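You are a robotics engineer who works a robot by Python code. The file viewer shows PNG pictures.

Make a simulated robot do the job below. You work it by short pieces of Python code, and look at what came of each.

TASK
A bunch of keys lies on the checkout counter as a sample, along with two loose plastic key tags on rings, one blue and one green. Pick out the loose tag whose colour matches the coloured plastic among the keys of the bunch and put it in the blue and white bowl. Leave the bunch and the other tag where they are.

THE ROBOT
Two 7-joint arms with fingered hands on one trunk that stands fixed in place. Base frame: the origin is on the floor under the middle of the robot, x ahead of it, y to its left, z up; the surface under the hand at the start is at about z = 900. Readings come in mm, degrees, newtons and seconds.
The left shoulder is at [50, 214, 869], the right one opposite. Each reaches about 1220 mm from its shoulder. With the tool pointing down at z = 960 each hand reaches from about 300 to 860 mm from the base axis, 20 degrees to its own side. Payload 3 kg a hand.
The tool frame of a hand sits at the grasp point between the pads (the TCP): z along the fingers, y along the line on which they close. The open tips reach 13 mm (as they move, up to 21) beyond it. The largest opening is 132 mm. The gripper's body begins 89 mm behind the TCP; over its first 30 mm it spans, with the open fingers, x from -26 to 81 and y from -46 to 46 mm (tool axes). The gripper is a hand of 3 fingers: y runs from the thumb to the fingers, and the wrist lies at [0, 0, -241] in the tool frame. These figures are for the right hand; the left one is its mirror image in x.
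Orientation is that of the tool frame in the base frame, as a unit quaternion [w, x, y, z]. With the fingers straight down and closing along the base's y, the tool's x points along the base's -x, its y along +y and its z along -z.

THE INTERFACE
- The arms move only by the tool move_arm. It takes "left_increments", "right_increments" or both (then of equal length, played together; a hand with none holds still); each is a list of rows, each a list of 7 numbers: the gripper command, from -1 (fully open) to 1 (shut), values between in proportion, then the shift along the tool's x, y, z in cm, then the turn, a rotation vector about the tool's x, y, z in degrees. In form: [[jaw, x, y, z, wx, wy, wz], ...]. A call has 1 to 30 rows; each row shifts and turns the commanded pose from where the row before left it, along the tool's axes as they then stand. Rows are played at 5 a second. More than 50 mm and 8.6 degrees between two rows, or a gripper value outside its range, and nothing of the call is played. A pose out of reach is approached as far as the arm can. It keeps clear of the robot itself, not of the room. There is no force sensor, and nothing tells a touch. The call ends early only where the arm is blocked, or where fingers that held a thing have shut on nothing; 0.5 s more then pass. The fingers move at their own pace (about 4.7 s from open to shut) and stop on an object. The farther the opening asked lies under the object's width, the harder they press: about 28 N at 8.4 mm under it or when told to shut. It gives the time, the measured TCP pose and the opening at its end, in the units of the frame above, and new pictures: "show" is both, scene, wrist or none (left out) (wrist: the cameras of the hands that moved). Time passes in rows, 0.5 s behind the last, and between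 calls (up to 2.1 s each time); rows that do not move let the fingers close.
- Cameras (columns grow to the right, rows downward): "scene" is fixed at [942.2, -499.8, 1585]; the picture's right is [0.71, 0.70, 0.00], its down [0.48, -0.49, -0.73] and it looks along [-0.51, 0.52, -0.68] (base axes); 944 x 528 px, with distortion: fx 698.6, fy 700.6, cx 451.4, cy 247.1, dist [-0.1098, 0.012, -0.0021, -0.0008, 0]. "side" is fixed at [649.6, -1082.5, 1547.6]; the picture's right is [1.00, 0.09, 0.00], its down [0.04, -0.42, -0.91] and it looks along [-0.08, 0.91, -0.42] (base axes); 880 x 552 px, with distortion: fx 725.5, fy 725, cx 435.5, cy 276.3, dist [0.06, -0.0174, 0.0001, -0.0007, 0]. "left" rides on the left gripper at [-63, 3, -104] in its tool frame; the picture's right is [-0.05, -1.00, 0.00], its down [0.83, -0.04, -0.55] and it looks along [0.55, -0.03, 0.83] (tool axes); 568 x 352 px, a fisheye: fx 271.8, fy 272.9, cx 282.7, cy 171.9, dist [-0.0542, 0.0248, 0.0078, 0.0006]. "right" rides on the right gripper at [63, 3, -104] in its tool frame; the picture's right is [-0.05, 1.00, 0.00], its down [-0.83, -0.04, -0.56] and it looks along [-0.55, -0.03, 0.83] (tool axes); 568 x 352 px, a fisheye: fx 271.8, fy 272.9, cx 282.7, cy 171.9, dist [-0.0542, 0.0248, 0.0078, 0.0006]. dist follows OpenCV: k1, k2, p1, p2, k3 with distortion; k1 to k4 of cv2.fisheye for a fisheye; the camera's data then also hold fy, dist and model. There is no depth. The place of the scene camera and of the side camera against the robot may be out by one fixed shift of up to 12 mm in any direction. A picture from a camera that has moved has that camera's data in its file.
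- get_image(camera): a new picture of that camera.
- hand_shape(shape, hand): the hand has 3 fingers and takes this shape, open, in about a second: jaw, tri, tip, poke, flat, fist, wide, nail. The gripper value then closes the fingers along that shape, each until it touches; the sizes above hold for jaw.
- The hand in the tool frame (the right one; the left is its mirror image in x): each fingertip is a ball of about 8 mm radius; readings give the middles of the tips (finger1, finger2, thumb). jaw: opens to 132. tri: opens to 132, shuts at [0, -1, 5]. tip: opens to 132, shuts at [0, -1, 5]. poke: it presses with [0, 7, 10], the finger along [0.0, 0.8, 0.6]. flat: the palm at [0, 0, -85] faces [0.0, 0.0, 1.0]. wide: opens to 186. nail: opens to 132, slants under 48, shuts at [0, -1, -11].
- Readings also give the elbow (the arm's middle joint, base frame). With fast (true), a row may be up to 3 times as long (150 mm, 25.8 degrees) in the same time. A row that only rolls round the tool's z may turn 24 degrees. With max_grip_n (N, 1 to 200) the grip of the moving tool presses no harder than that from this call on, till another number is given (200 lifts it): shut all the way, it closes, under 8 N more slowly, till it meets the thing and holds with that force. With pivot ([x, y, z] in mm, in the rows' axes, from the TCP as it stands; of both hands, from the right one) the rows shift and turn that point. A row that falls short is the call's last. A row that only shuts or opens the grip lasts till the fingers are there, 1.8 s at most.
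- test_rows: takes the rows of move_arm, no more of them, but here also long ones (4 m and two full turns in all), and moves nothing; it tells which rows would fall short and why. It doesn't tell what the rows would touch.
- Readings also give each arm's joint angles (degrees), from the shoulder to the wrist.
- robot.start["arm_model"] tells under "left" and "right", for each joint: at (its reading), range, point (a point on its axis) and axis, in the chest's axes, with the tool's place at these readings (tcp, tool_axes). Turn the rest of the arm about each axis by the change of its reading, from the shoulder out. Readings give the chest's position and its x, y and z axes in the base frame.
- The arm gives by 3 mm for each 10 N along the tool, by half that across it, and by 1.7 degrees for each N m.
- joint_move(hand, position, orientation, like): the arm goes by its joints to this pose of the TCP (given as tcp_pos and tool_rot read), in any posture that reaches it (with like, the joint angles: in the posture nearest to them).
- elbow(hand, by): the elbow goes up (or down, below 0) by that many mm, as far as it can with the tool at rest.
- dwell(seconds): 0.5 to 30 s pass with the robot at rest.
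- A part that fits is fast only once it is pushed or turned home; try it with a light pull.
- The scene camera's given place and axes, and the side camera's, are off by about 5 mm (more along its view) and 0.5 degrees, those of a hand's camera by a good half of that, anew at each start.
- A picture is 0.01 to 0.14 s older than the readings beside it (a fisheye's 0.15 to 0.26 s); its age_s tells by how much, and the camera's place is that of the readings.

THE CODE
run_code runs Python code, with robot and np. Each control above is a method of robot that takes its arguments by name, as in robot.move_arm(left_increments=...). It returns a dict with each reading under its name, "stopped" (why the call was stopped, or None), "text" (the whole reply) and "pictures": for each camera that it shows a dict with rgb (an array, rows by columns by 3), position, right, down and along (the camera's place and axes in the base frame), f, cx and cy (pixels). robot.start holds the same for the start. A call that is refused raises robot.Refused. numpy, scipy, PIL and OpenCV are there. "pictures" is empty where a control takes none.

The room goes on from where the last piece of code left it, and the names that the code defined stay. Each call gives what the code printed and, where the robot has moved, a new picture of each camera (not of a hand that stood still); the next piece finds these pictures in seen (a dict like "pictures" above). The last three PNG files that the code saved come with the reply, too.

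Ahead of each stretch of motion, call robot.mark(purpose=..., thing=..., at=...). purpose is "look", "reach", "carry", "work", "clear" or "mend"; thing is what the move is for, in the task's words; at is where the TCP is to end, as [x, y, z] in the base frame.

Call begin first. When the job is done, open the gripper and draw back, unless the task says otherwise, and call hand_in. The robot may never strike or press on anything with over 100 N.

Request:
begin()

```text
The code runs in /workdir/runs/start0.
t: 0.0
left_tcp_pos: [434.6, 47.5, 1192.9]
left_tool_rot: [0.0, 0.1, 0.995, 0.0]
left_width: 131.9
left_shape: jaw
left_fingertips: [[-12.9, 73.8, 5.3], [11.9, 73.9, 5.1], [-0.1, -74.4, 4.4]]
left_joint angles: [-24.7, 1.4, 0.8, 18.4, -1.6, 34.0, 102.8]
left_elbow: [204.7, 150.0, 1497.4]
right_tcp_pos: [454.7, -278.2, 1177.2]
right_tool_rot: [0.0, 0.099, 0.995, 0.0]
right_width: 131.9
right_shape: jaw
right_fingertips: [[12.4, 74.8, 5.0], [-12.1, 74.2, 5.0], [0.7, -75.4, 3.9]]
right_joint angles: [9.4, 0.9, -0.2, 19.8, 0.4, 32.7, -87.9]
right_elbow: [206.9, -235.5, 1497.4]
chest position: [0.6, 0.7, 952.3]
chest axes: [[1.0, 0.0, 0.0], [0.0, 1.0, 0.0], [0.0, 0.0, 1.0]]
at 0 s; pictures: scene, right, left, side
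```

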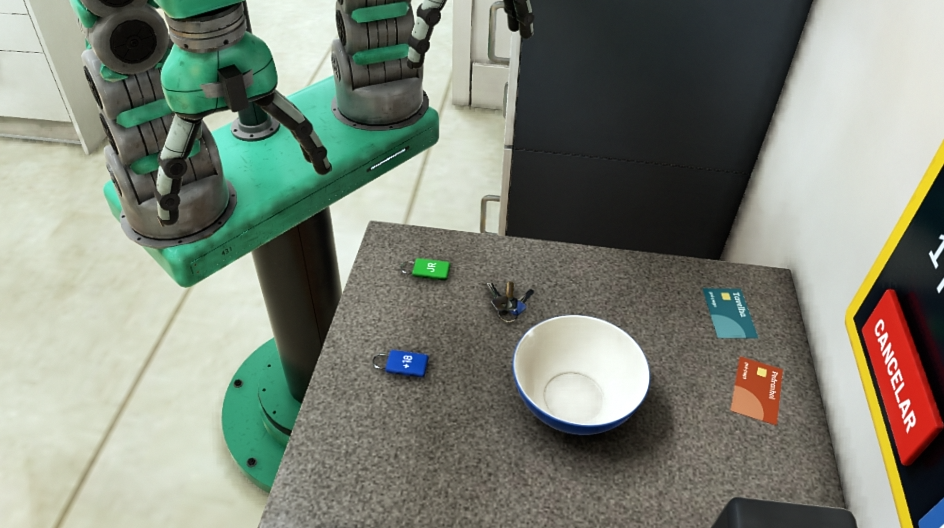

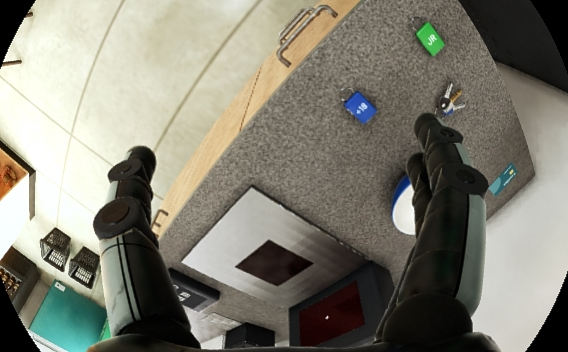

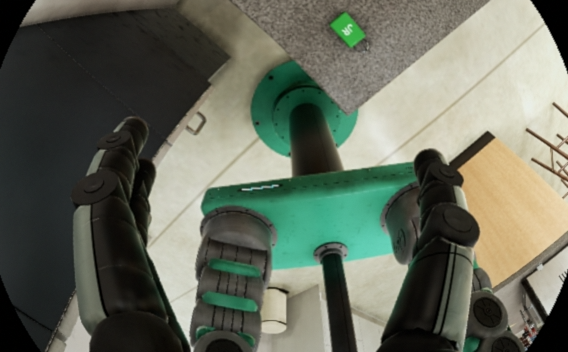

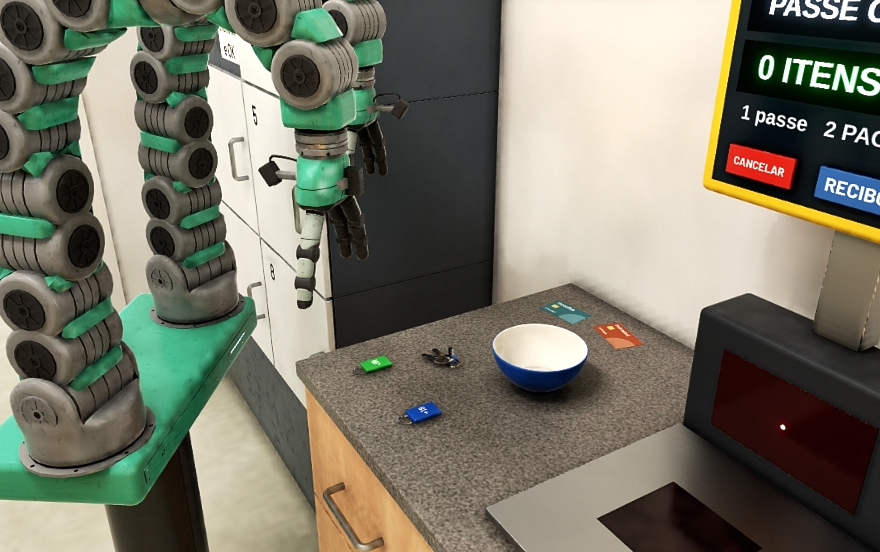

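```python
from PIL import Image
import cv2
P=robot.start['pictures']
for k,v in P.items():
    print(k,{a:(b if a!='rgb' else b.shape) for a,b in v.items()})
def crop(p,box,s,name):
    im=Image.fromarray(p['rgb']).crop(box); im=im.resize((im.width*s,im.height*s),Image.BICUBIC); im.save(name)
crop(P['scene'],(360,240,560,400),6,'a.png')
crop(P['side'],(340,330,480,440),8,'b.png')
crop(P['right'],(320,0,490,140),7,'c.png')
print(robot.start['arm_model'])
```

```text
scene {'position': array([ 942.2, -499.8, 1585. ]), 'right': array([0.7109, 0.7033, 0.    ]), 'down': array([ 0.4817, -0.4868, -0.7287]), 'along': array([-0.5125,  0.518 , -0.6849]), 'f': 698.6, 'cx': 451.4, 'cy': 247.1, 'fy': 700.6, 'dist': array([-0.1098,  0.012 , -0.0021, -0.0008,  0.    ]), 'model': 'radial', 'age_s': 0.085, 'rgb': (528, 944, 3)}
right {'position': array([ 393.5, -263.1, 1282. ]), 'right': array([2.485e-01, 9.686e-01, 1.000e-04]), 'down': array([ 0.8066, -0.207 ,  0.5538]), 'along': array([ 0.5364, -0.1376, -0.8327]), 'f': 271.8, 'cx': 282.7, 'cy': 171.9, 'fy': 272.9, 'dist': array([-0.0542,  0.0248,  0.0078,  0.0006]), 'model': 'fisheye', 'age_s': 0.232, 'rgb': (352, 568, 3)}
left {'position': array([ 495.7,   39.1, 1299.1]), 'right': array([-0.1472, -0.9891,  0.0017]), 'down': array([-0.8224,  0.1232,  0.5555]), 'along': array([-0.5496,  0.0803, -0.8315]), 'f': 271.8, 'cx': 282.7, 'cy': 171.9, 'fy': 272.9, 'dist': array([-0.0542,  0.0248,  0.0078,  0.0006]), 'model': 'fisheye', 'age_s': 0.175, 'rgb': (352, 568, 3)}
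side {'position': array([  649.6, -1082.5,  1547.6]), 'right': array([0.9962, 0.087 , 0.    ]), 'down': array([ 0.0363, -0.4157, -0.9088]), 'along': array([-0.0791,  0.9053, -0.4173]), 'f': 725.5, 'cx': 435.5, 'cy': 276.3, 'fy': 725.0, 'dist': array([ 0.06  , -0.0174,  0.0001, -0.0007,  0.    ]), 'model': 'radial', 'age_s': 0.07, 'rgb': (552, 880, 3)}
{'left': {'at': [-24.72, 1.44, 0.78, 18.39, -1.6, 34.04, 102.84], 'range': [[-141.0, 141.0], [-24.0, 37.0], [-36.0, 36.0], [-17.0, 37.0], [-164.0, 164.0], [-39.0, 39.0], [-172.0, 172.0]], 'point': [[50.0, 213.8, -85.0], [55.2, 211.4, 151.4], [66.0, 207.5, 302.5], [205.1, 151.0, 543.4], [272.6, 120.6, 559.3], [433.7, 48.0, 482.0], [433.7, 47.9, 422.0]], 'axis': [[0.0, 0.0, 1.0], [1.2547, 2.725, 0.0], [-1.8115, 0.8341, 0.1504], [1.6649, 3.6354, -0.1085], [-0.8913, 0.4019, -0.2101], [1.2331, 2.7349, 0.0004], [-0.0004, 0.0, 1.0]], 'slides': [False, False, False, False, False, False, False], 'tcp': [433.8, 47.9, 240.7], 'tool_axes': [[-0.9802, 0.1982, -0.0004], [0.1982, 0.9802, 0.0001], [0.0004, 0.0, -1.0]]}, 'right': {'at': [9.43, 0.86, -0.21, 19.82, 0.42, 32.72, -87.91], 'range': [[-141.0, 141.0], [-24.0, 37.0], [-36.0, 36.0], [-17.0, 37.0], [-164.0, 164.0], [-39.0, 39.0], [-172.0, 172.0]], 'point': [[50.0, -213.7, -85.0], [53.4, -214.3, 151.5], [60.2, -215.2, 302.8], [208.5, -238.0, 540.2], [282.5, -250.2, 550.9], [454.8, -278.6, 465.0], [454.8, -278.6, 405.0]], 'axis': [[0.0, 0.0, -1.0], [0.4915, 2.9595, 0.0], [1.971, -0.3273, -0.0902], [0.654, 3.9461, -0.0289], [0.9767, -0.1608, 0.1418], [0.4875, 2.9601, 0.0001], [0.0001, 0.0, -1.0]], 'slides': [False, False, False, False, False, False, False], 'tcp': [454.9, -278.6, 223.7], 'tool_axes': [[-0.9801, 0.1984, -0.0001], [0.1984, 0.9801, 0.0001], [0.0001, 0.0, -1.0]]}}
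at 0 s; pictures: a.png, b.png, c.png
```

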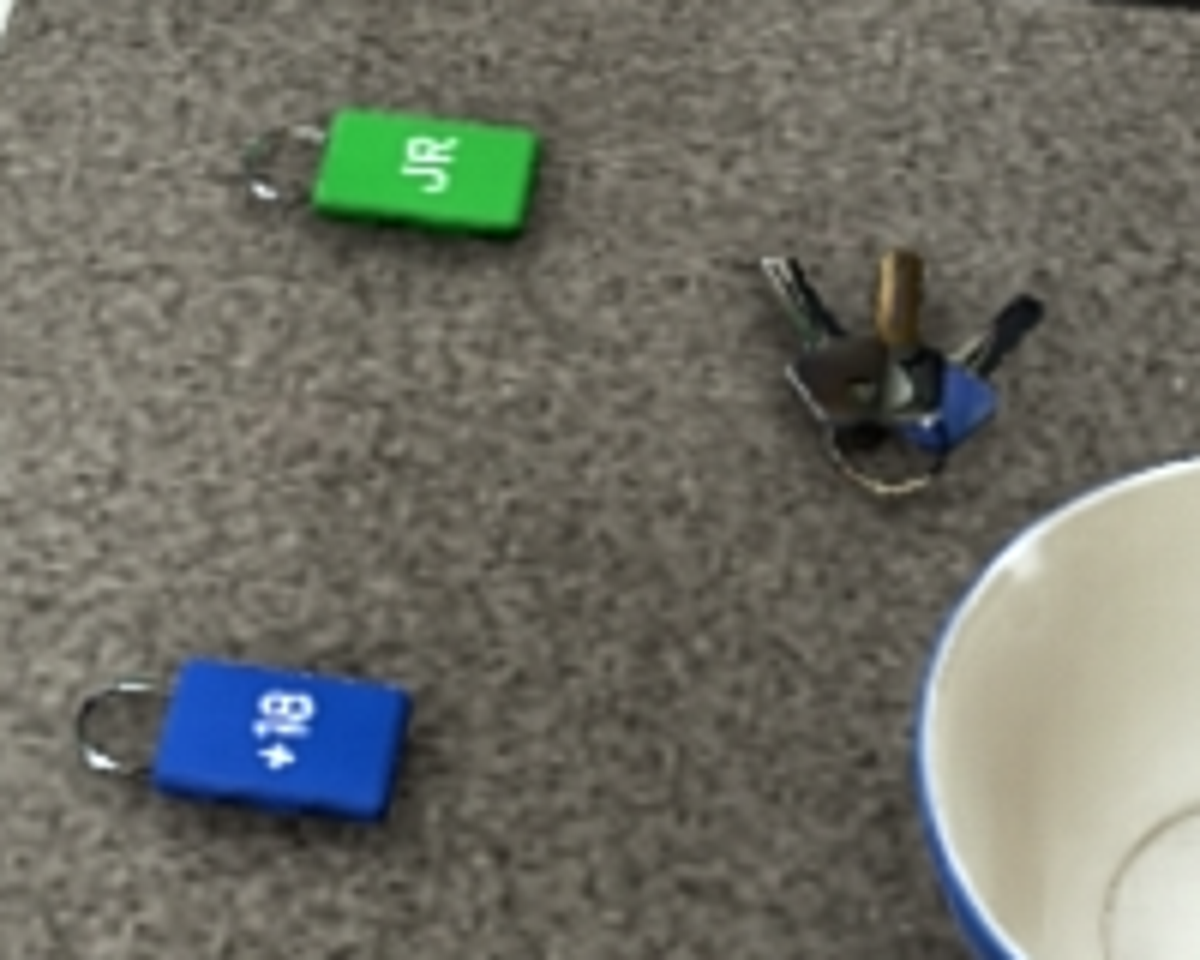

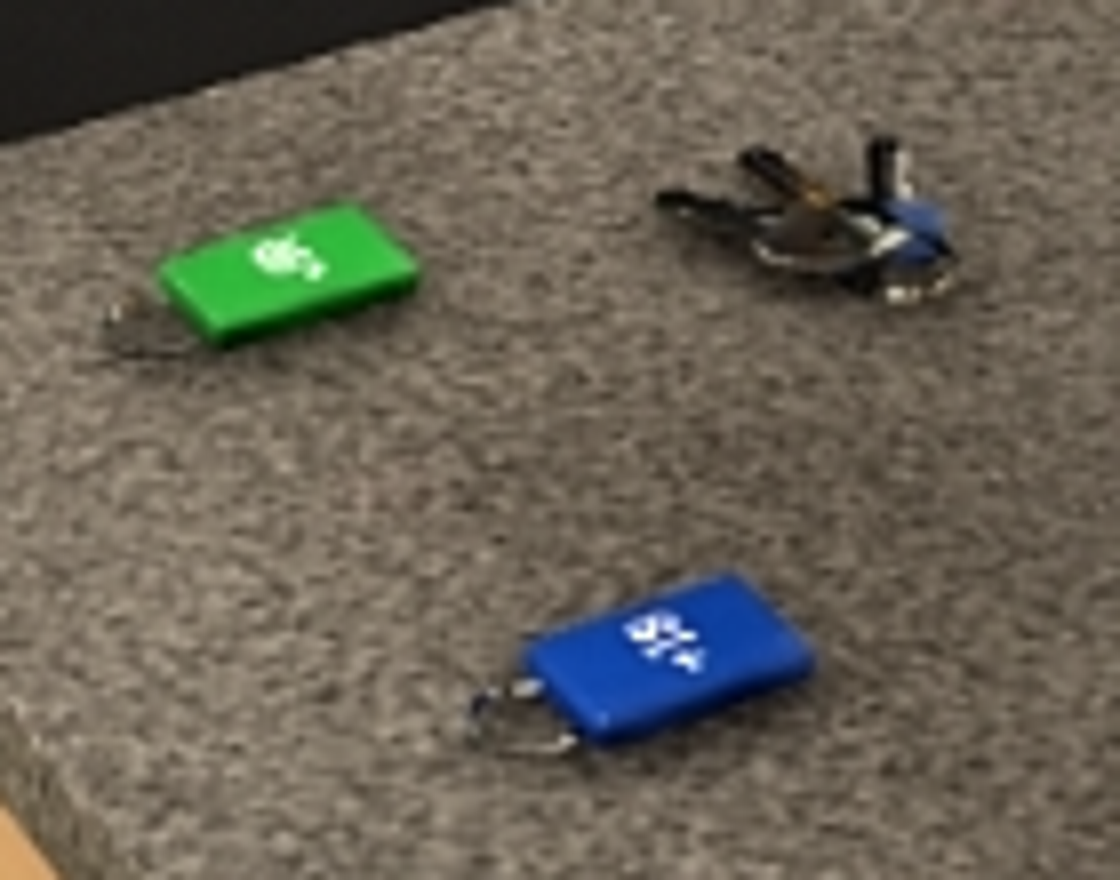

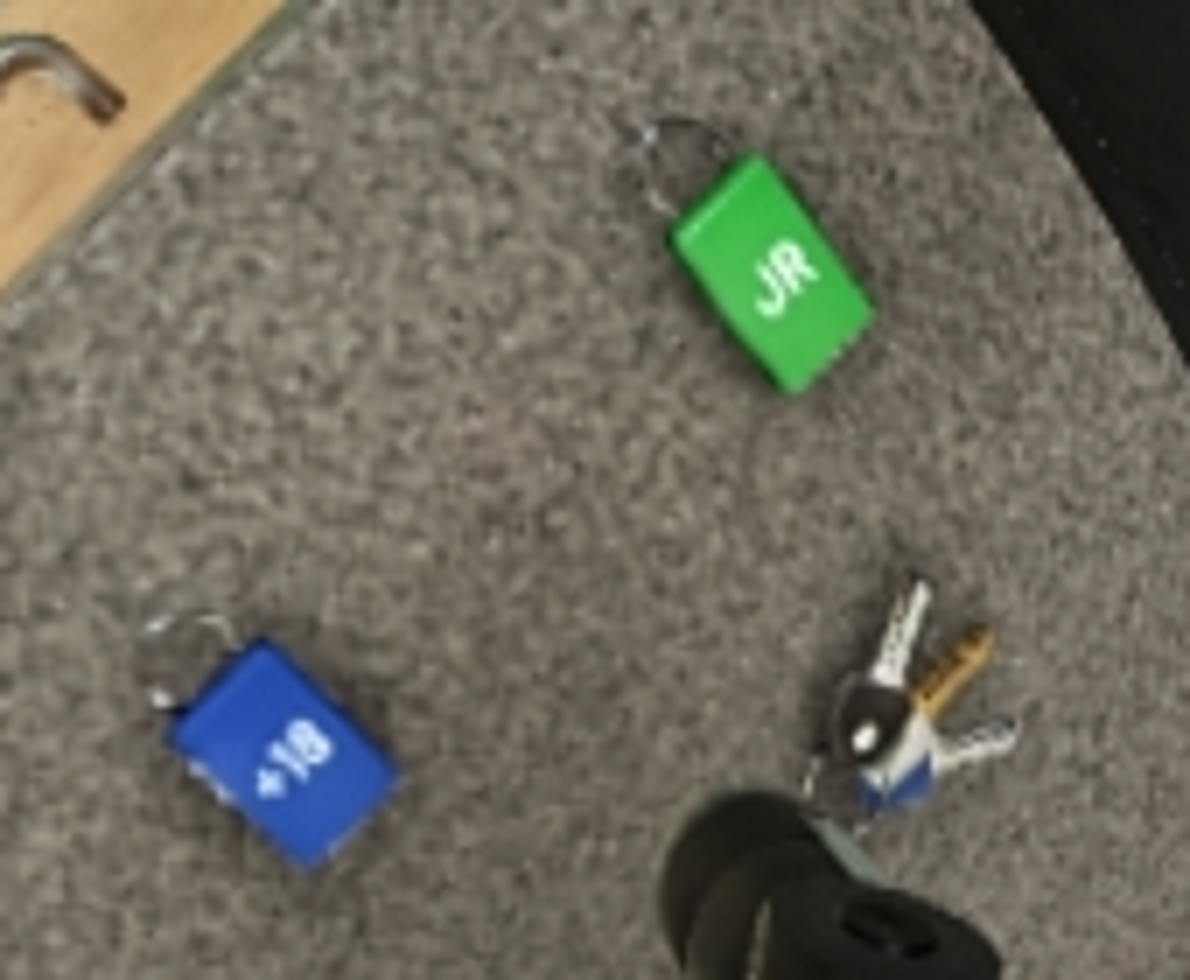

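```python
def ray(p,uv):
    K=np.array([[p['f'],0,p['cx']],[0,p['fy'],p['cy']],[0,0,1.]])
    pt=np.array(uv,float).reshape(1,1,2)
    if p['model']=='fisheye': n=cv2.fisheye.undistortPoints(pt,K,np.array(p['dist'],float))[0,0]
    else: n=cv2.undistortPoints(pt,K,np.array(p['dist'],float))[0,0]
    d=n[0]*p['right']+n[1]*p['down']+p['along']
    return np.array(p['position'],float),d/np.linalg.norm(d)
def onz(p,uv,z):
    o,d=ray(p,uv); return o+d*(z-o[2])/d[2]
def tri(obs):
    A=np.zeros((3,3));b=np.zeros(3);rs=[ray(p,uv) for p,uv in obs]
    for o,d in rs:
        M=np.eye(3)-np.outer(d,d);A+=M;b+=M@o
    x=np.linalg.solve(A,b)
    return x,[round(float(np.linalg.norm(np.cross(x-o,d))),1) for o,d in rs]
def proj(p,X):
    K=np.array([[p['f'],0,p['cx']],[0,p['fy'],p['cy']],[0,0,1.]])
    X=np.atleast_2d(np.array(X,float))-p['position']
    c=np.stack([X@p['right'],X@p['down'],X@p['along']],1).reshape(-1,1,3)
    if p['model']=='fisheye': return cv2.fisheye.projectPoints(c,np.zeros(3),np.zeros(3),K,np.array(p['dist'],float))[0][:,0]
    return cv2.projectPoints(c,np.zeros(3),np.zeros(3),K,np.array(p['dist'],float))[0][:,0]
np.set_printoptions(precision=1,suppress=True)
A=lambda u,v:(360+(u+.5)/6-.5,240+(v+.5)/6-.5)
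B=lambda u,v:(340+(u+.5)/8-.5,330+(v+.5)/8-.5)
C=lambda u,v:(320+(u+.5)/7-.5,0+(v+.5)/7-.5)
cs={'b ring-far':(A(187,657),B(520,652),C(262,638)),
'b end-far':(A(413,688),B(733,570),C(402,778)),
'b end-near':(A(385,806),B(820,655),C(305,868)),
'b ring-near':(A(152,775),B(600,728),C(165,735)),
'g ring-far':(A(340,107),B(157,268),C(755,155)),
'g end-far':(A(540,130),B(350,202),C(878,315)),
'g end-near':(A(518,222),B(422,266),C(795,397)),
'g ring-near':(A(313,200),B(217,330),C(670,235))}
for k,(a,b,c) in cs.items():
    print(k,tri([(P['scene'],a),(P['side'],b),(P['right'],c)]),tri([(P['scene'],a),(P['side'],b)])[0],tri([(P['scene'],a),(P['right'],c)])[0])
    print('   ',onz(P['scene'],a,906),onz(P['side'],b,906),onz(P['right'],c,906))
crop(P['scene'],(490,295,670,455),6,'a.png')
crop(P['side'],(480,310,600,405),8,'b.png')
crop(P['left'],(310,0,390,70),12,'c.png')
```

```text
b ring-far (array([ 521.9, -182.4,  914.7]), [9.0, 6.1, 3.8]) [ 518.7 -174.5  908.3] [ 520.6 -183.1  923.7]
    [ 509.8 -169.   906. ] [ 524.  -179.5  906. ] [ 525.  -184.4  906. ]
b end-far (array([ 559.4, -155.5,  915.4]), [8.3, 5.1, 4.1]) [ 557.2 -147.8  910. ] [ 557.7 -156.2  922. ]
    [ 548.5 -141.8  906. ] [ 561.4 -149.3  906. ] [ 562.9 -157.1  906. ]
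b end-near (array([ 576.8, -179.6,  914.5]), [9.0, 6.1, 4.3]) [ 575.1 -172.5  909.6] [ 574.2 -180.1  921.8]
    [ 565.8 -166.3  906. ] [ 580.3 -175.6  906. ] [ 579.9 -182.1  906. ]
b ring-near (array([ 539.1, -206.5,  915.4]), [8.4, 6.0, 3.6]) [ 536.9 -199.9  910.2] [ 537.2 -206.8  923.5]
    [ 527.2 -194.   906. ] [ 541.7 -201.9  906. ] [ 542.4 -208.8  906. ]
g ring-far (array([431.1, -55.1, 916.5]), [10.8, 6.2, 5.1]) [425.2 -43.6 908.9] [432.6 -58.9 927.7]
    [414.  -35.7 906. ] [430.8 -49.7 906. ] [433.7 -54.8 906. ]
g end-far (array([467.9, -27.9, 917. ]), [9.8, 5.3, 4.9]) [462.5 -16.2 909.6] [468.7 -30.9 925.7]
    [452.5  -8.4 906. ] [467.  -19.7 906. ] [471.5 -26.4 906. ]
g end-near (array([485.4, -51.8, 917. ]), [10.0, 5.8, 4.7]) [481.3 -41.8 910.7] [485.2 -54.5 925.7]
    [469.8 -33.  906. ] [486.  -44.2 906. ] [488.6 -50.9 906. ]
g ring-near (array([447.4, -78.6, 916.3]), [10.0, 5.8, 4.7]) [442.5 -68.4 909.5] [448.2 -81.5 926.4]
    [431.7 -60.9 906. ] [447.5 -72.6 906. ] [449.9 -78.6 906. ]
at 0 s; pictures: a.png, b.png, c.png
```

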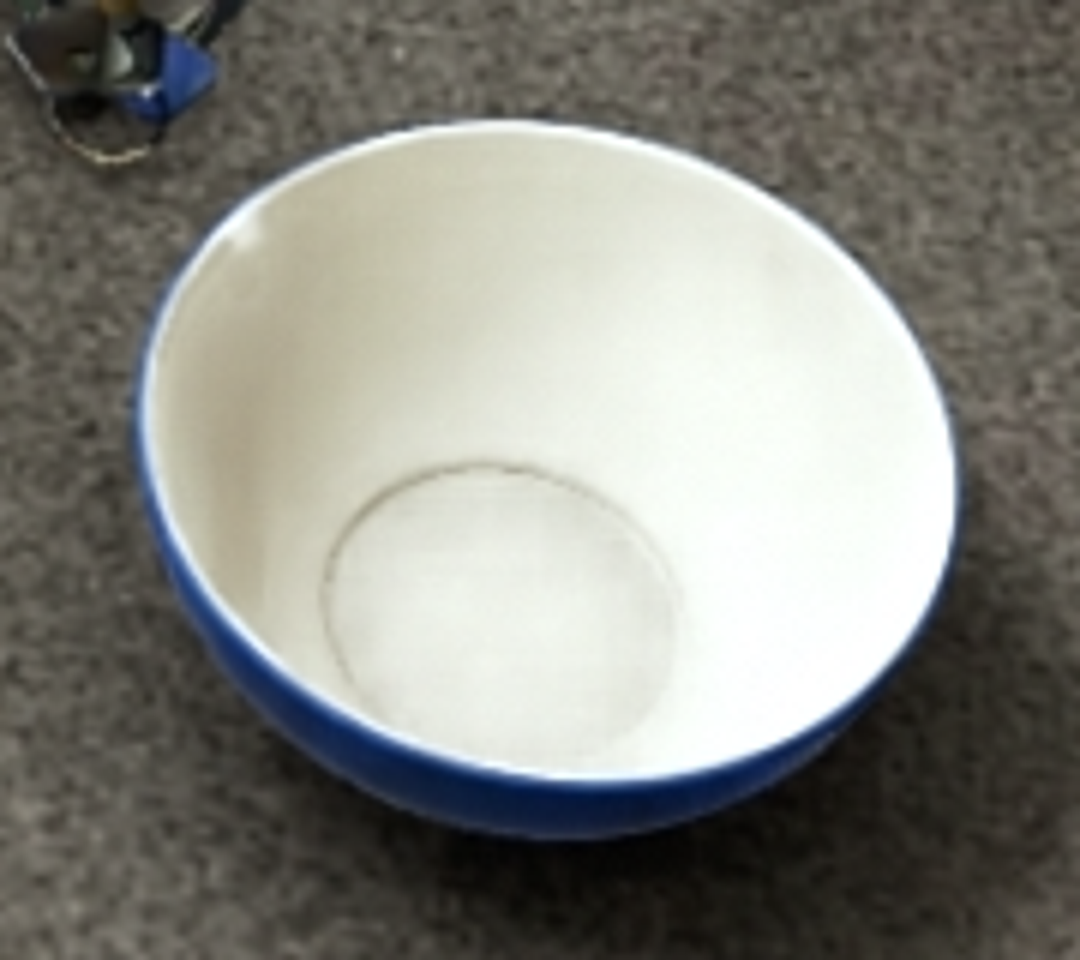

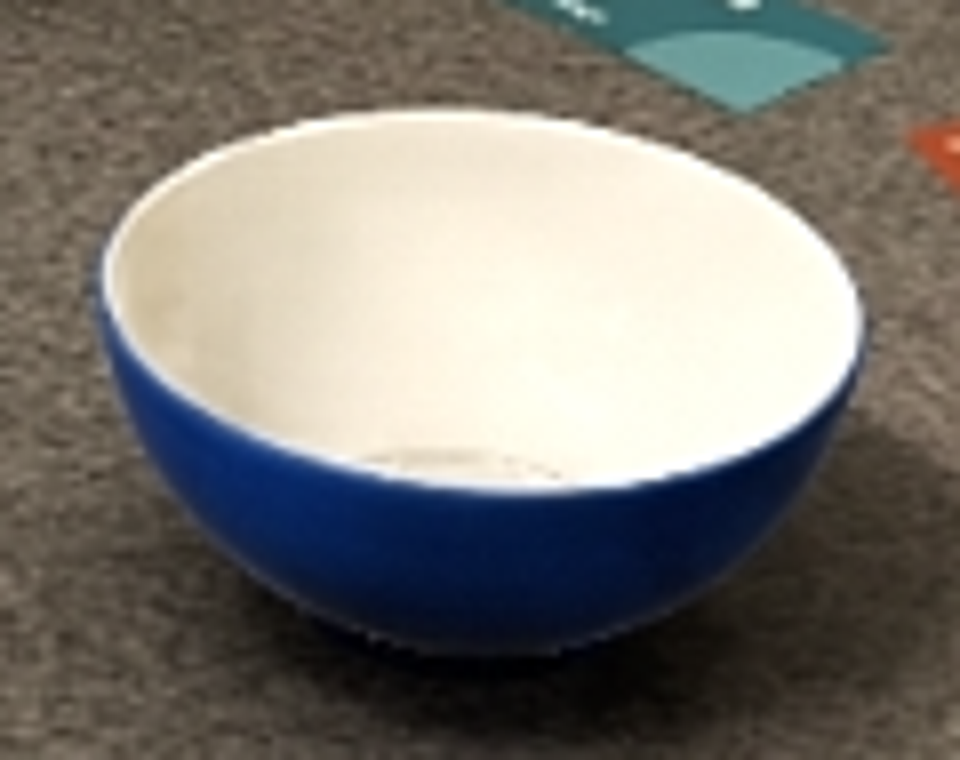

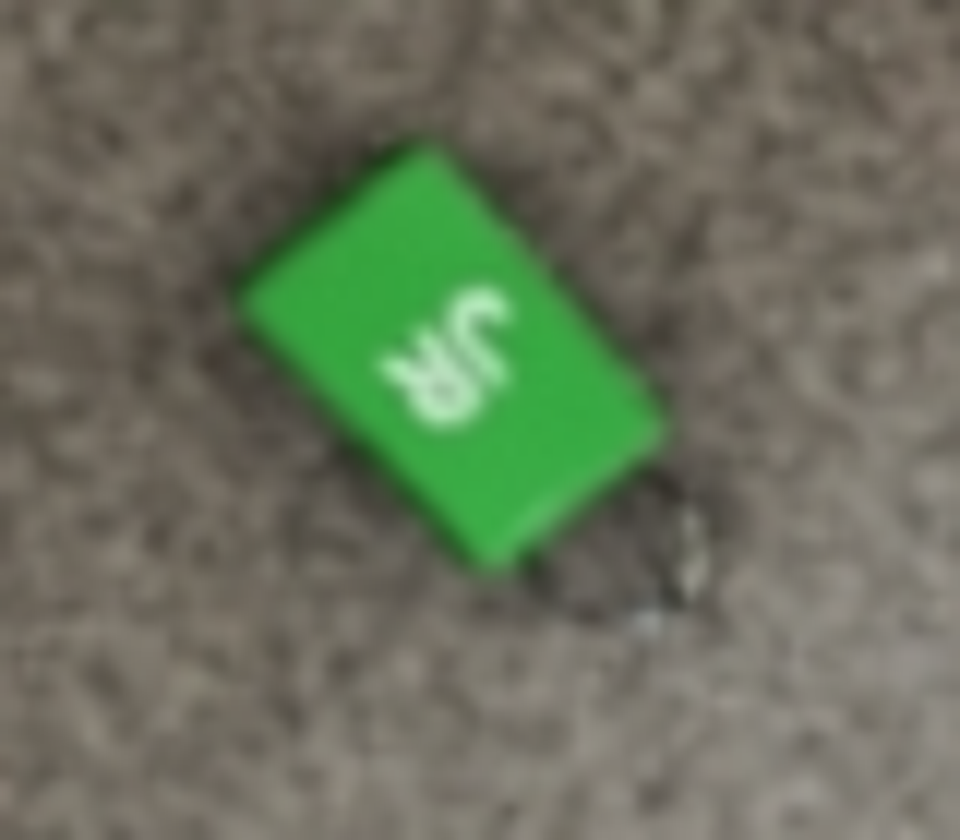

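```python
from scipy.spatial.transform import Rotation as Ro
from scipy.optimize import least_squares
D=lambda u,v:(310+(u+.5)/12-.5,0+(v+.5)/12-.5)
L={'g ring-far':D(490,585),'g end-far':D(230,305),'g end-near':D(428,135),'g ring-near':D(675,428)}
for k in L:
    print(k,tri([(P['left'],L[k]),(P['right'],cs[k][2])]),onz(P['left'],L[k],906))
def quatR(q): return Ro.from_quat([q[1],q[2],q[3],q[0]])
S=robot.start
tips={}
for h in('left','right'):
    R=quatR(S[h+'_tool_rot']);tips[h]=R.apply(np.array(S[h+'_fingertips']))+S[h+'_tcp_pos']
    print(h,tips[h])
def over(p,box,s,name,X,rad=None):
    im=Image.fromarray(p['rgb']).crop(box); im=np.array(im.resize((im.width*s,im.height*s),Image.BICUBIC))
    for x,uv in zip(np.atleast_2d(X),proj(p,X)):
        c=(int((uv[0]-box[0]+.5)*s),int((uv[1]-box[1]+.5)*s))
        cv2.circle(im,c,2,(255,0,0),-1)
        if rad: cv2.circle(im,c,int(rad*p['f']/np.linalg.norm(x-p['position'])*s),(255,0,0),1)
    Image.fromarray(im).save(name)
T=np.vstack([tips['left'],tips['right']])
over(P['scene'],(130,0,560,250),3,'a.png',T,8)
over(P['side'],(280,130,410,320),5,'b.png',T,8)
over(P['right'],(0,0,568,352),2,'c.png',tips['right'],8)
A2=lambda u,v:(490+(u+.5)/6-.5,295+(v+.5)/6-.5)
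B2=lambda u,v:(480+(u+.5)/8-.5,310+(v+.5)/8-.5)
ra=[A2(*x) for x in [(140,420),(170,305),(250,200),(380,135),(510,120),(680,148),(830,240),(920,360),(958,490),(920,620),(810,728),(600,782),(420,750),(270,660),(175,540)]]
rb=[B2(*x) for x in [(103,275),(150,198),(270,135),(450,110),(640,138),(780,210),(862,320),(820,405),(700,470),(540,492),(380,475),(230,418),(135,345)]]
def circ(Q):
    M=np.c_[2*Q[:,:2],np.ones(len(Q))];s=np.linalg.lstsq(M,(Q[:,:2]**2).sum(1),rcond=None)[0];r=np.sqrt(s[2]+s[0]**2+s[1]**2)
    return s[:2],round(r,1),round(np.std(np.linalg.norm(Q[:,:2]-s[:2],axis=1)),1)
for z in(960,970,980,990):
    print(z,circ(np.array([onz(P['scene'],u,z) for u in ra])),circ(np.array([onz(P['side'],u,z) for u in rb])))
```

```text
g ring-far (array([433.8, -52.7, 902.5]), [0.3, 0.3]) [434.  -51.8 906. ]
g end-far (array([471.8, -24.2, 902.7]), [0.4, 0.4]) [471.6 -23.5 906. ]
g end-near (array([490.3, -50. , 903.8]), [1.2, 1.2]) [491.4 -49.9 906. ]
g ring-near (array([451.5, -77.6, 903.2]), [1.2, 1.2]) [453.  -77.1 906. ]
left [[ 461.9  117.3 1187.6]
 [ 437.6  122.3 1187.8]
 [ 419.9  -25.4 1188.5]]
right [[ 457.3 -202.4 1172.2]
 [ 481.2 -207.8 1172.2]
 [ 439.2 -352.  1173.3]]
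960 (array([712.9, -62.7]), np.float64(75.7), np.float64(0.6)) (array([728.1, -59.4]), np.float64(74.6), np.float64(0.9))
970 (array([716.6, -69.7]), np.float64(74.5), np.float64(0.6)) (array([726.7, -76.8]), np.float64(73.4), np.float64(0.9))
980 (array([720.3, -76.7]), np.float64(73.3), np.float64(0.6)) (array([725.4, -94.2]), np.float64(72.1), np.float64(0.8))
990 (array([723.9, -83.7]), np.float64(72.1), np.float64(0.5)) (array([ 724.1, -111.6]), np.float64(70.8), np.float64(0.8))
at 0 s; pictures: a.png, b.png, c.png
```

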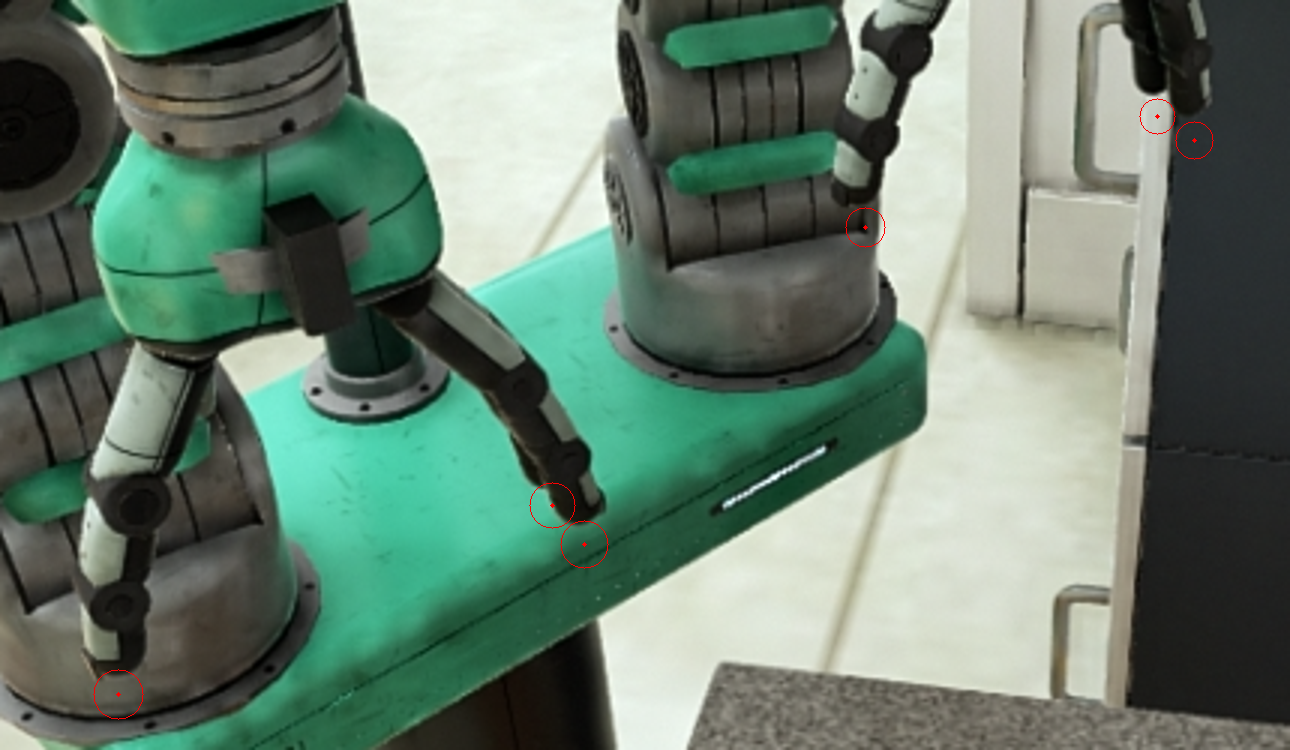

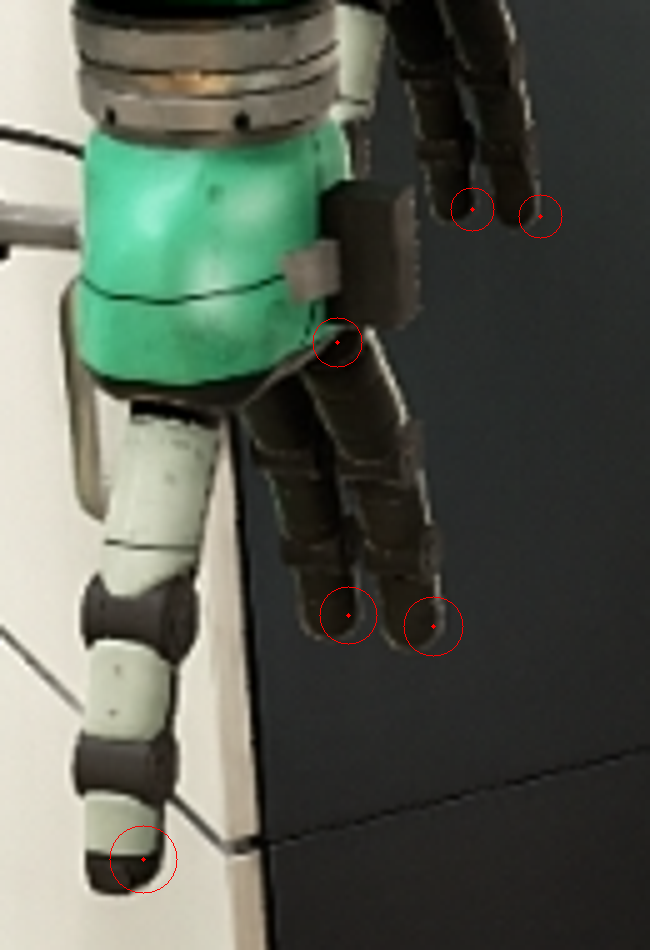

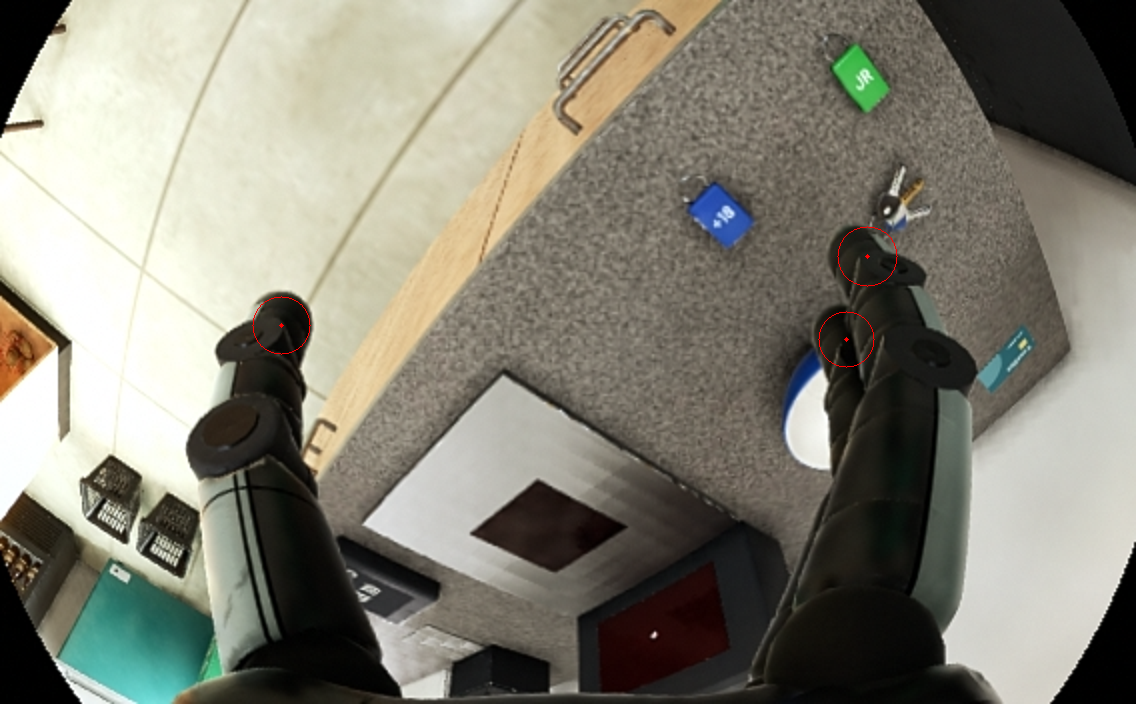

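```python
def Rdown(yaw):
    a=np.radians(yaw); y=np.array([-np.sin(a),np.cos(a),0]); z=np.array([0,0,-1.]); return Ro.from_matrix(np.c_[np.cross(y,z),y,z])
cmd={'p':np.array(S['right_tcp_pos'],float),'R':quatR(S['right_tool_rot'])}
def g(w): return float(np.clip(1-2*w/132,-1,1))
def rows_from(poses,p=None,R=None):
    p=cmd['p'] if p is None else p; R=cmd['R'] if R is None else R; out=[]
    for (q,Q,j) in poses:
        out.append([float(j)]+list(map(float,R.inv().apply(q-p)/10))+list(map(float,np.degrees((R.inv()*Q).as_rotvec())))); p,R=q,Q
    return out
def sm(t): return t*t*(3-2*t)
def line(p0,R0,p1,R1,n,j,ease=True):
    rv=(R0.inv()*R1).as_rotvec(); o=[]
    for i in range(1,n+1):
        s=sm(i/n) if ease else i/n
        o.append((np.array(p0,float)+(np.array(p1,float)-p0)*s,R0*Ro.from_rotvec(rv*s),j))
    return o
def play(poses,**k):
    r=robot.move_arm(right_increments=rows_from(poses),**k)
    cmd['p'],cmd['R']=poses[-1][0],poses[-1][1]
    print({a:r[a] for a in r if a.startswith('right') or a in('stopped','t')}); return r
Rg=Rdown(35.6)
way=[(np.array([553.,-183,975]),Rg,g(42)),(np.array([553.,-183,900]),Rg,g(42)),(np.array([553.,-183,1010]),Rg,g(42)),(np.array([728.,-72,1010]),Rg,g(42)),(np.array([728.,-72,915]),Rg,g(42)),(np.array([728.,-72,1080]),Rg,g(42))]
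print(robot.test_rows(right_increments=rows_from(way))['text'])
```

```text
every row is in reach
right fingertips at the last pose, as now bent (base frame): [[676.0, -19.0, 1075.0], [695.0, -6.0, 1075.0], [772.0, -134.0, 1076.0]]
at 0 s; pictures: scene, side
```

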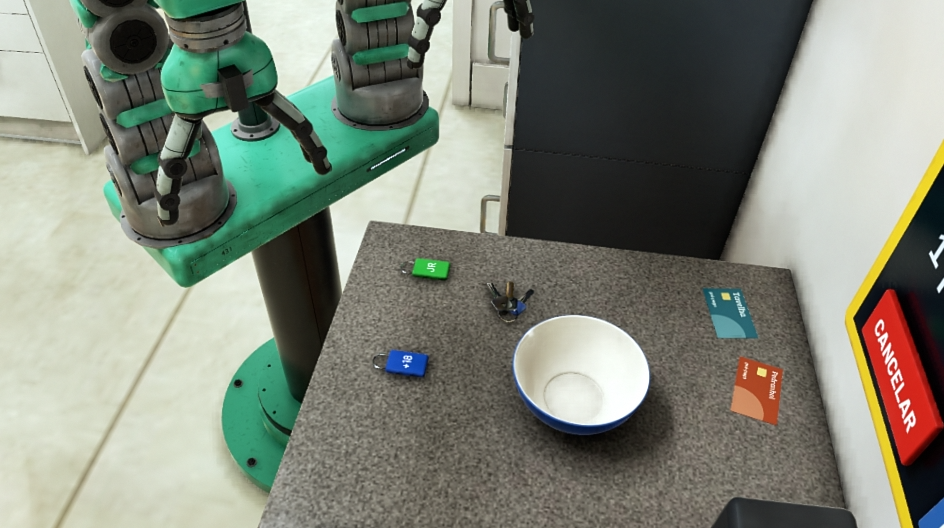

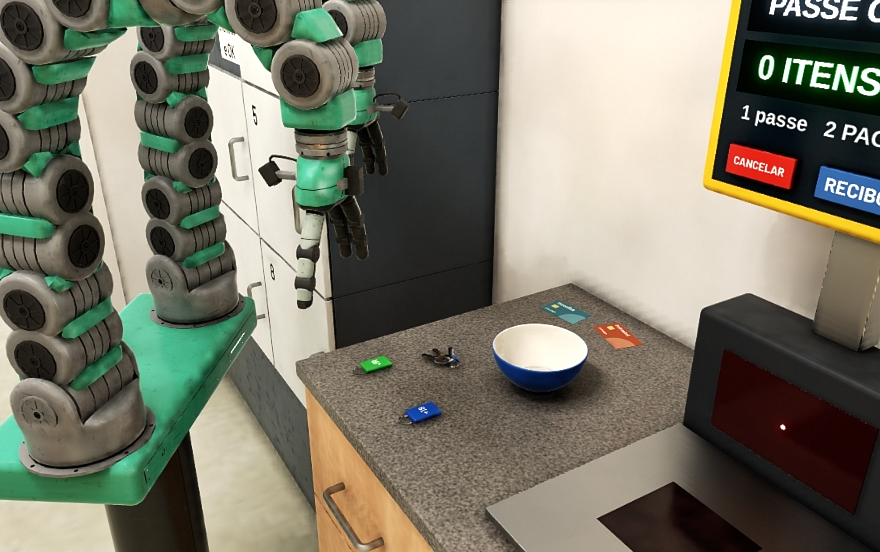

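```python
tgt=np.array([553.,-183,955])
robot.mark(purpose='reach',thing='blue key tag',at=tgt.tolist())
r=robot.hand_shape(shape='nail',hand='right'); print(r['text'])
r=play(line(cmd['p'],cmd['R'],tgt,Rg,15,g(42)))
print(r['text'])
```

```text
t: 0.9
left_tcp_pos: [434.6, 47.5, 1193.0]
left_tool_rot: [0.0, 0.1, 0.995, 0.0]
left_width: 131.9
left_shape: jaw
left_fingertips: [[-12.9, 73.8, 5.3], [11.9, 73.9, 5.1], [-0.1, -74.4, 4.4]]
left_joint angles: [-24.7, 1.4, 0.8, 18.4, -1.6, 34.0, 102.8]
left_elbow: [204.7, 150.0, 1497.4]
right_tcp_pos: [454.6, -278.2, 1177.2]
right_tool_rot: [0.0, 0.099, 0.995, 0.0]
right_width: 131.9
right_shape: nail
right_fingertips: [[12.4, 74.8, 5.0], [-12.1, 74.2, 5.0], [0.7, -75.4, 3.9]]
right_joint angles: [9.4, 0.9, -0.2, 19.8, 0.4, 32.7, -87.9]
right_elbow: [207.5, -237.6, 1493.8]
chest position: [0.6, 0.7, 952.3]
chest axes: [[1.0, 0.0, 0.0], [0.0, 1.0, 0.0], [0.0, 0.0, 1.0]]
{'stopped': None, 't': 4.4, 'right_tcp_pos': [552.1, -184.3, 953.8], 'right_tool_rot': [-0.002, -0.304, 0.953, 0.0], 'right_width': 39.7, 'right_shape': 'nail', 'right_fingertips': [[12.1, 29.1, -11.5], [-12.1, 28.8, -11.0], [-0.1, -29.9, -12.0]], 'right_joint angles': [-6.3, 6.7, 3.3, 24.5, -7.0, 20.7, -118.1], 'right_elbow': [355.3, -207.3, 1392.8], "right joints allow a turn about the tool's z of": [320.0, -70.0]}
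t: 4.4
left_tcp_pos: [434.7, 47.5, 1192.9]
left_tool_rot: [0.0, 0.1, 0.995, 0.0]
left_width: 131.9
left_shape: jaw
left_fingertips: [[-12.9, 73.8, 5.3], [11.9, 73.9, 5.1], [-0.1, -74.4, 4.4]]
left_joint angles: [-24.7, 1.4, 0.8, 18.4, -1.6, 34.0, 102.8]
left_elbow: [204.7, 150.0, 1497.4]
right_tcp_pos: [552.1, -184.3, 953.8]
right_tool_rot: [-0.002, -0.304, 0.953, 0.0]
right_width: 39.7
right_shape: nail
right_fingertips: [[12.1, 29.1, -11.5], [-12.1, 28.8, -11.0], [-0.1, -29.9, -12.0]]
right_joint angles: [-6.3, 6.7, 3.3, 24.5, -7.0, 20.7, -118.1]
right_elbow: [355.3, -207.3, 1392.8]
right joints allow a turn about the tool's z of: [320.0, -70.0]
chest position: [0.6, 0.7, 952.3]
chest axes: [[1.0, 0.0, 0.0], [0.0, 1.0, 0.0], [0.0, 0.0, 1.0]]
at 4 s; pictures: scene, right, side
```

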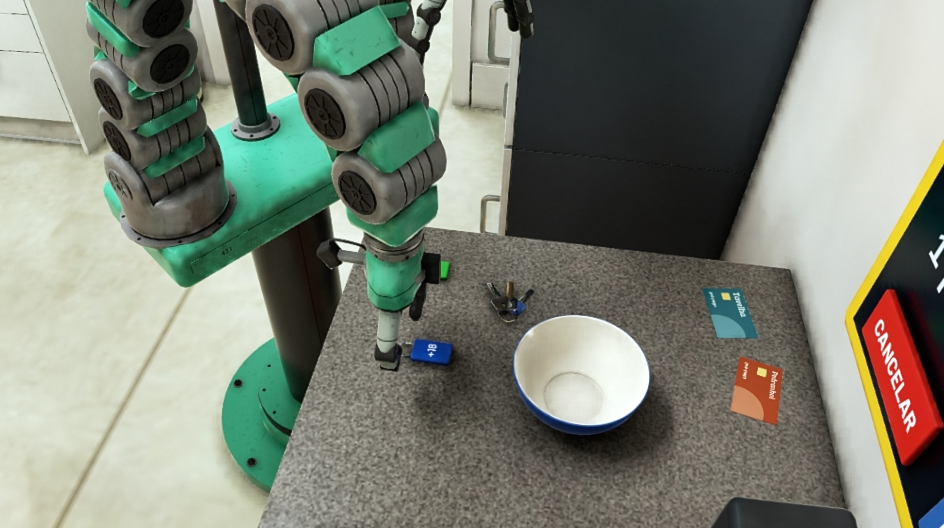

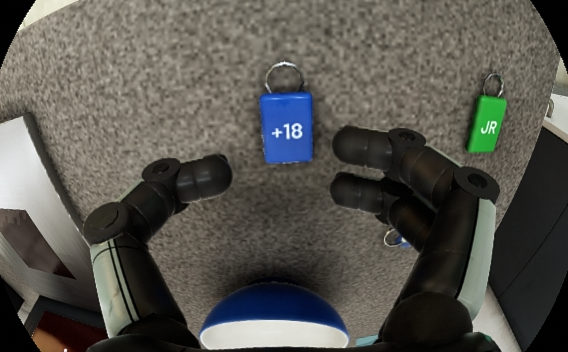

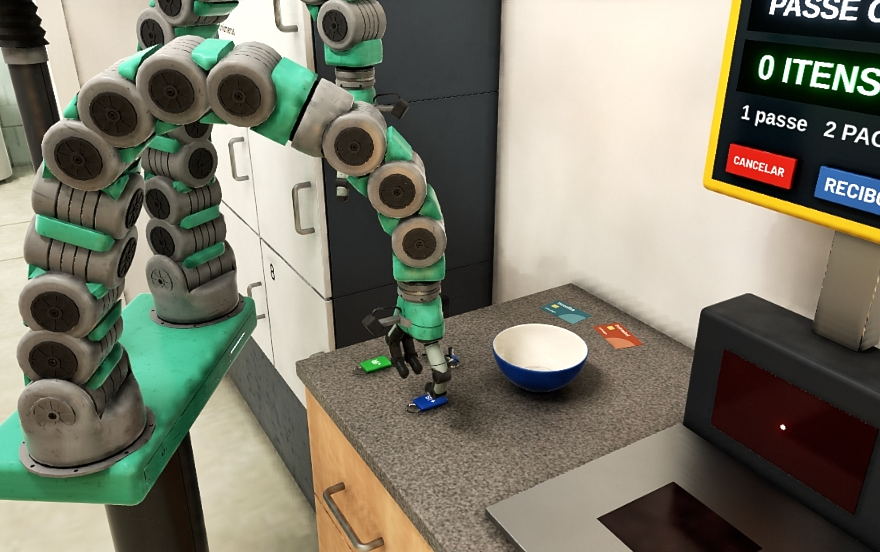

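```python
P1=dict(seen)
Q={c:robot.get_image(camera=c)['pictures'][c] for c in('scene','side','right')}
print({a:b for a,b in Q['right'].items() if a!='rgb'})
print({a:b for a,b in P1['right'].items() if a!='rgb'})
def bluec(p,box):
    im=p['rgb'][box[1]:box[3],box[0]:box[2]].astype(int); m=(im[...,2]-im[...,0]>50); v,u=np.nonzero(m); return round(u.mean()+box[0],1),round(v.mean()+box[1],1),m.sum()
for c,b in(('scene',(370,325,480,390)),('side',(390,380,470,430)),('right',(230,50,350,200))): print(c,bluec(P1[c],b),bluec(Q[c],b))
crop(Q['scene'],(360,240,560,400),6,'a.png')
crop(Q['right'],(440,60,540,170),8,'b.png')
crop(Q['right'],(220,50,360,190),7,'c.png')
```

```text
{'position': array([ 500.1, -217.7, 1059.4]), 'right': array([-0.5,  0.8,  0. ]), 'down': array([0.7, 0.4, 0.6]), 'along': array([ 0.5,  0.3, -0.8]), 'f': 271.8, 'cx': 282.7, 'cy': 171.9, 'fy': 272.9, 'dist': array([-0.1,  0. ,  0. ,  0. ]), 'model': 'fisheye', 'age_s': 0.25}
{'position': array([ 500.1, -217.7, 1059.4]), 'right': array([-0.5,  0.8,  0. ]), 'down': array([0.7, 0.4, 0.6]), 'along': array([ 0.5,  0.3, -0.8]), 'f': 271.8, 'cx': 282.7, 'cy': 171.9, 'fy': 272.9, 'dist': array([-0.1,  0. ,  0. ,  0. ]), 'model': 'fisheye', 'age_s': 0.25}
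scene (np.float64(430.8), np.float64(351.2), np.int64(814)) (np.float64(439.8), np.float64(346.8), np.int64(794))
side (np.float64(428.1), np.float64(401.8), np.int64(295)) (np.float64(427.6), np.float64(398.7), np.int64(185))
right (np.float64(286.8), np.float64(126.2), np.int64(3419)) (np.float64(304.0), np.float64(143.1), np.int64(3047))
at 4 s; pictures: a.png, b.png, c.png
```

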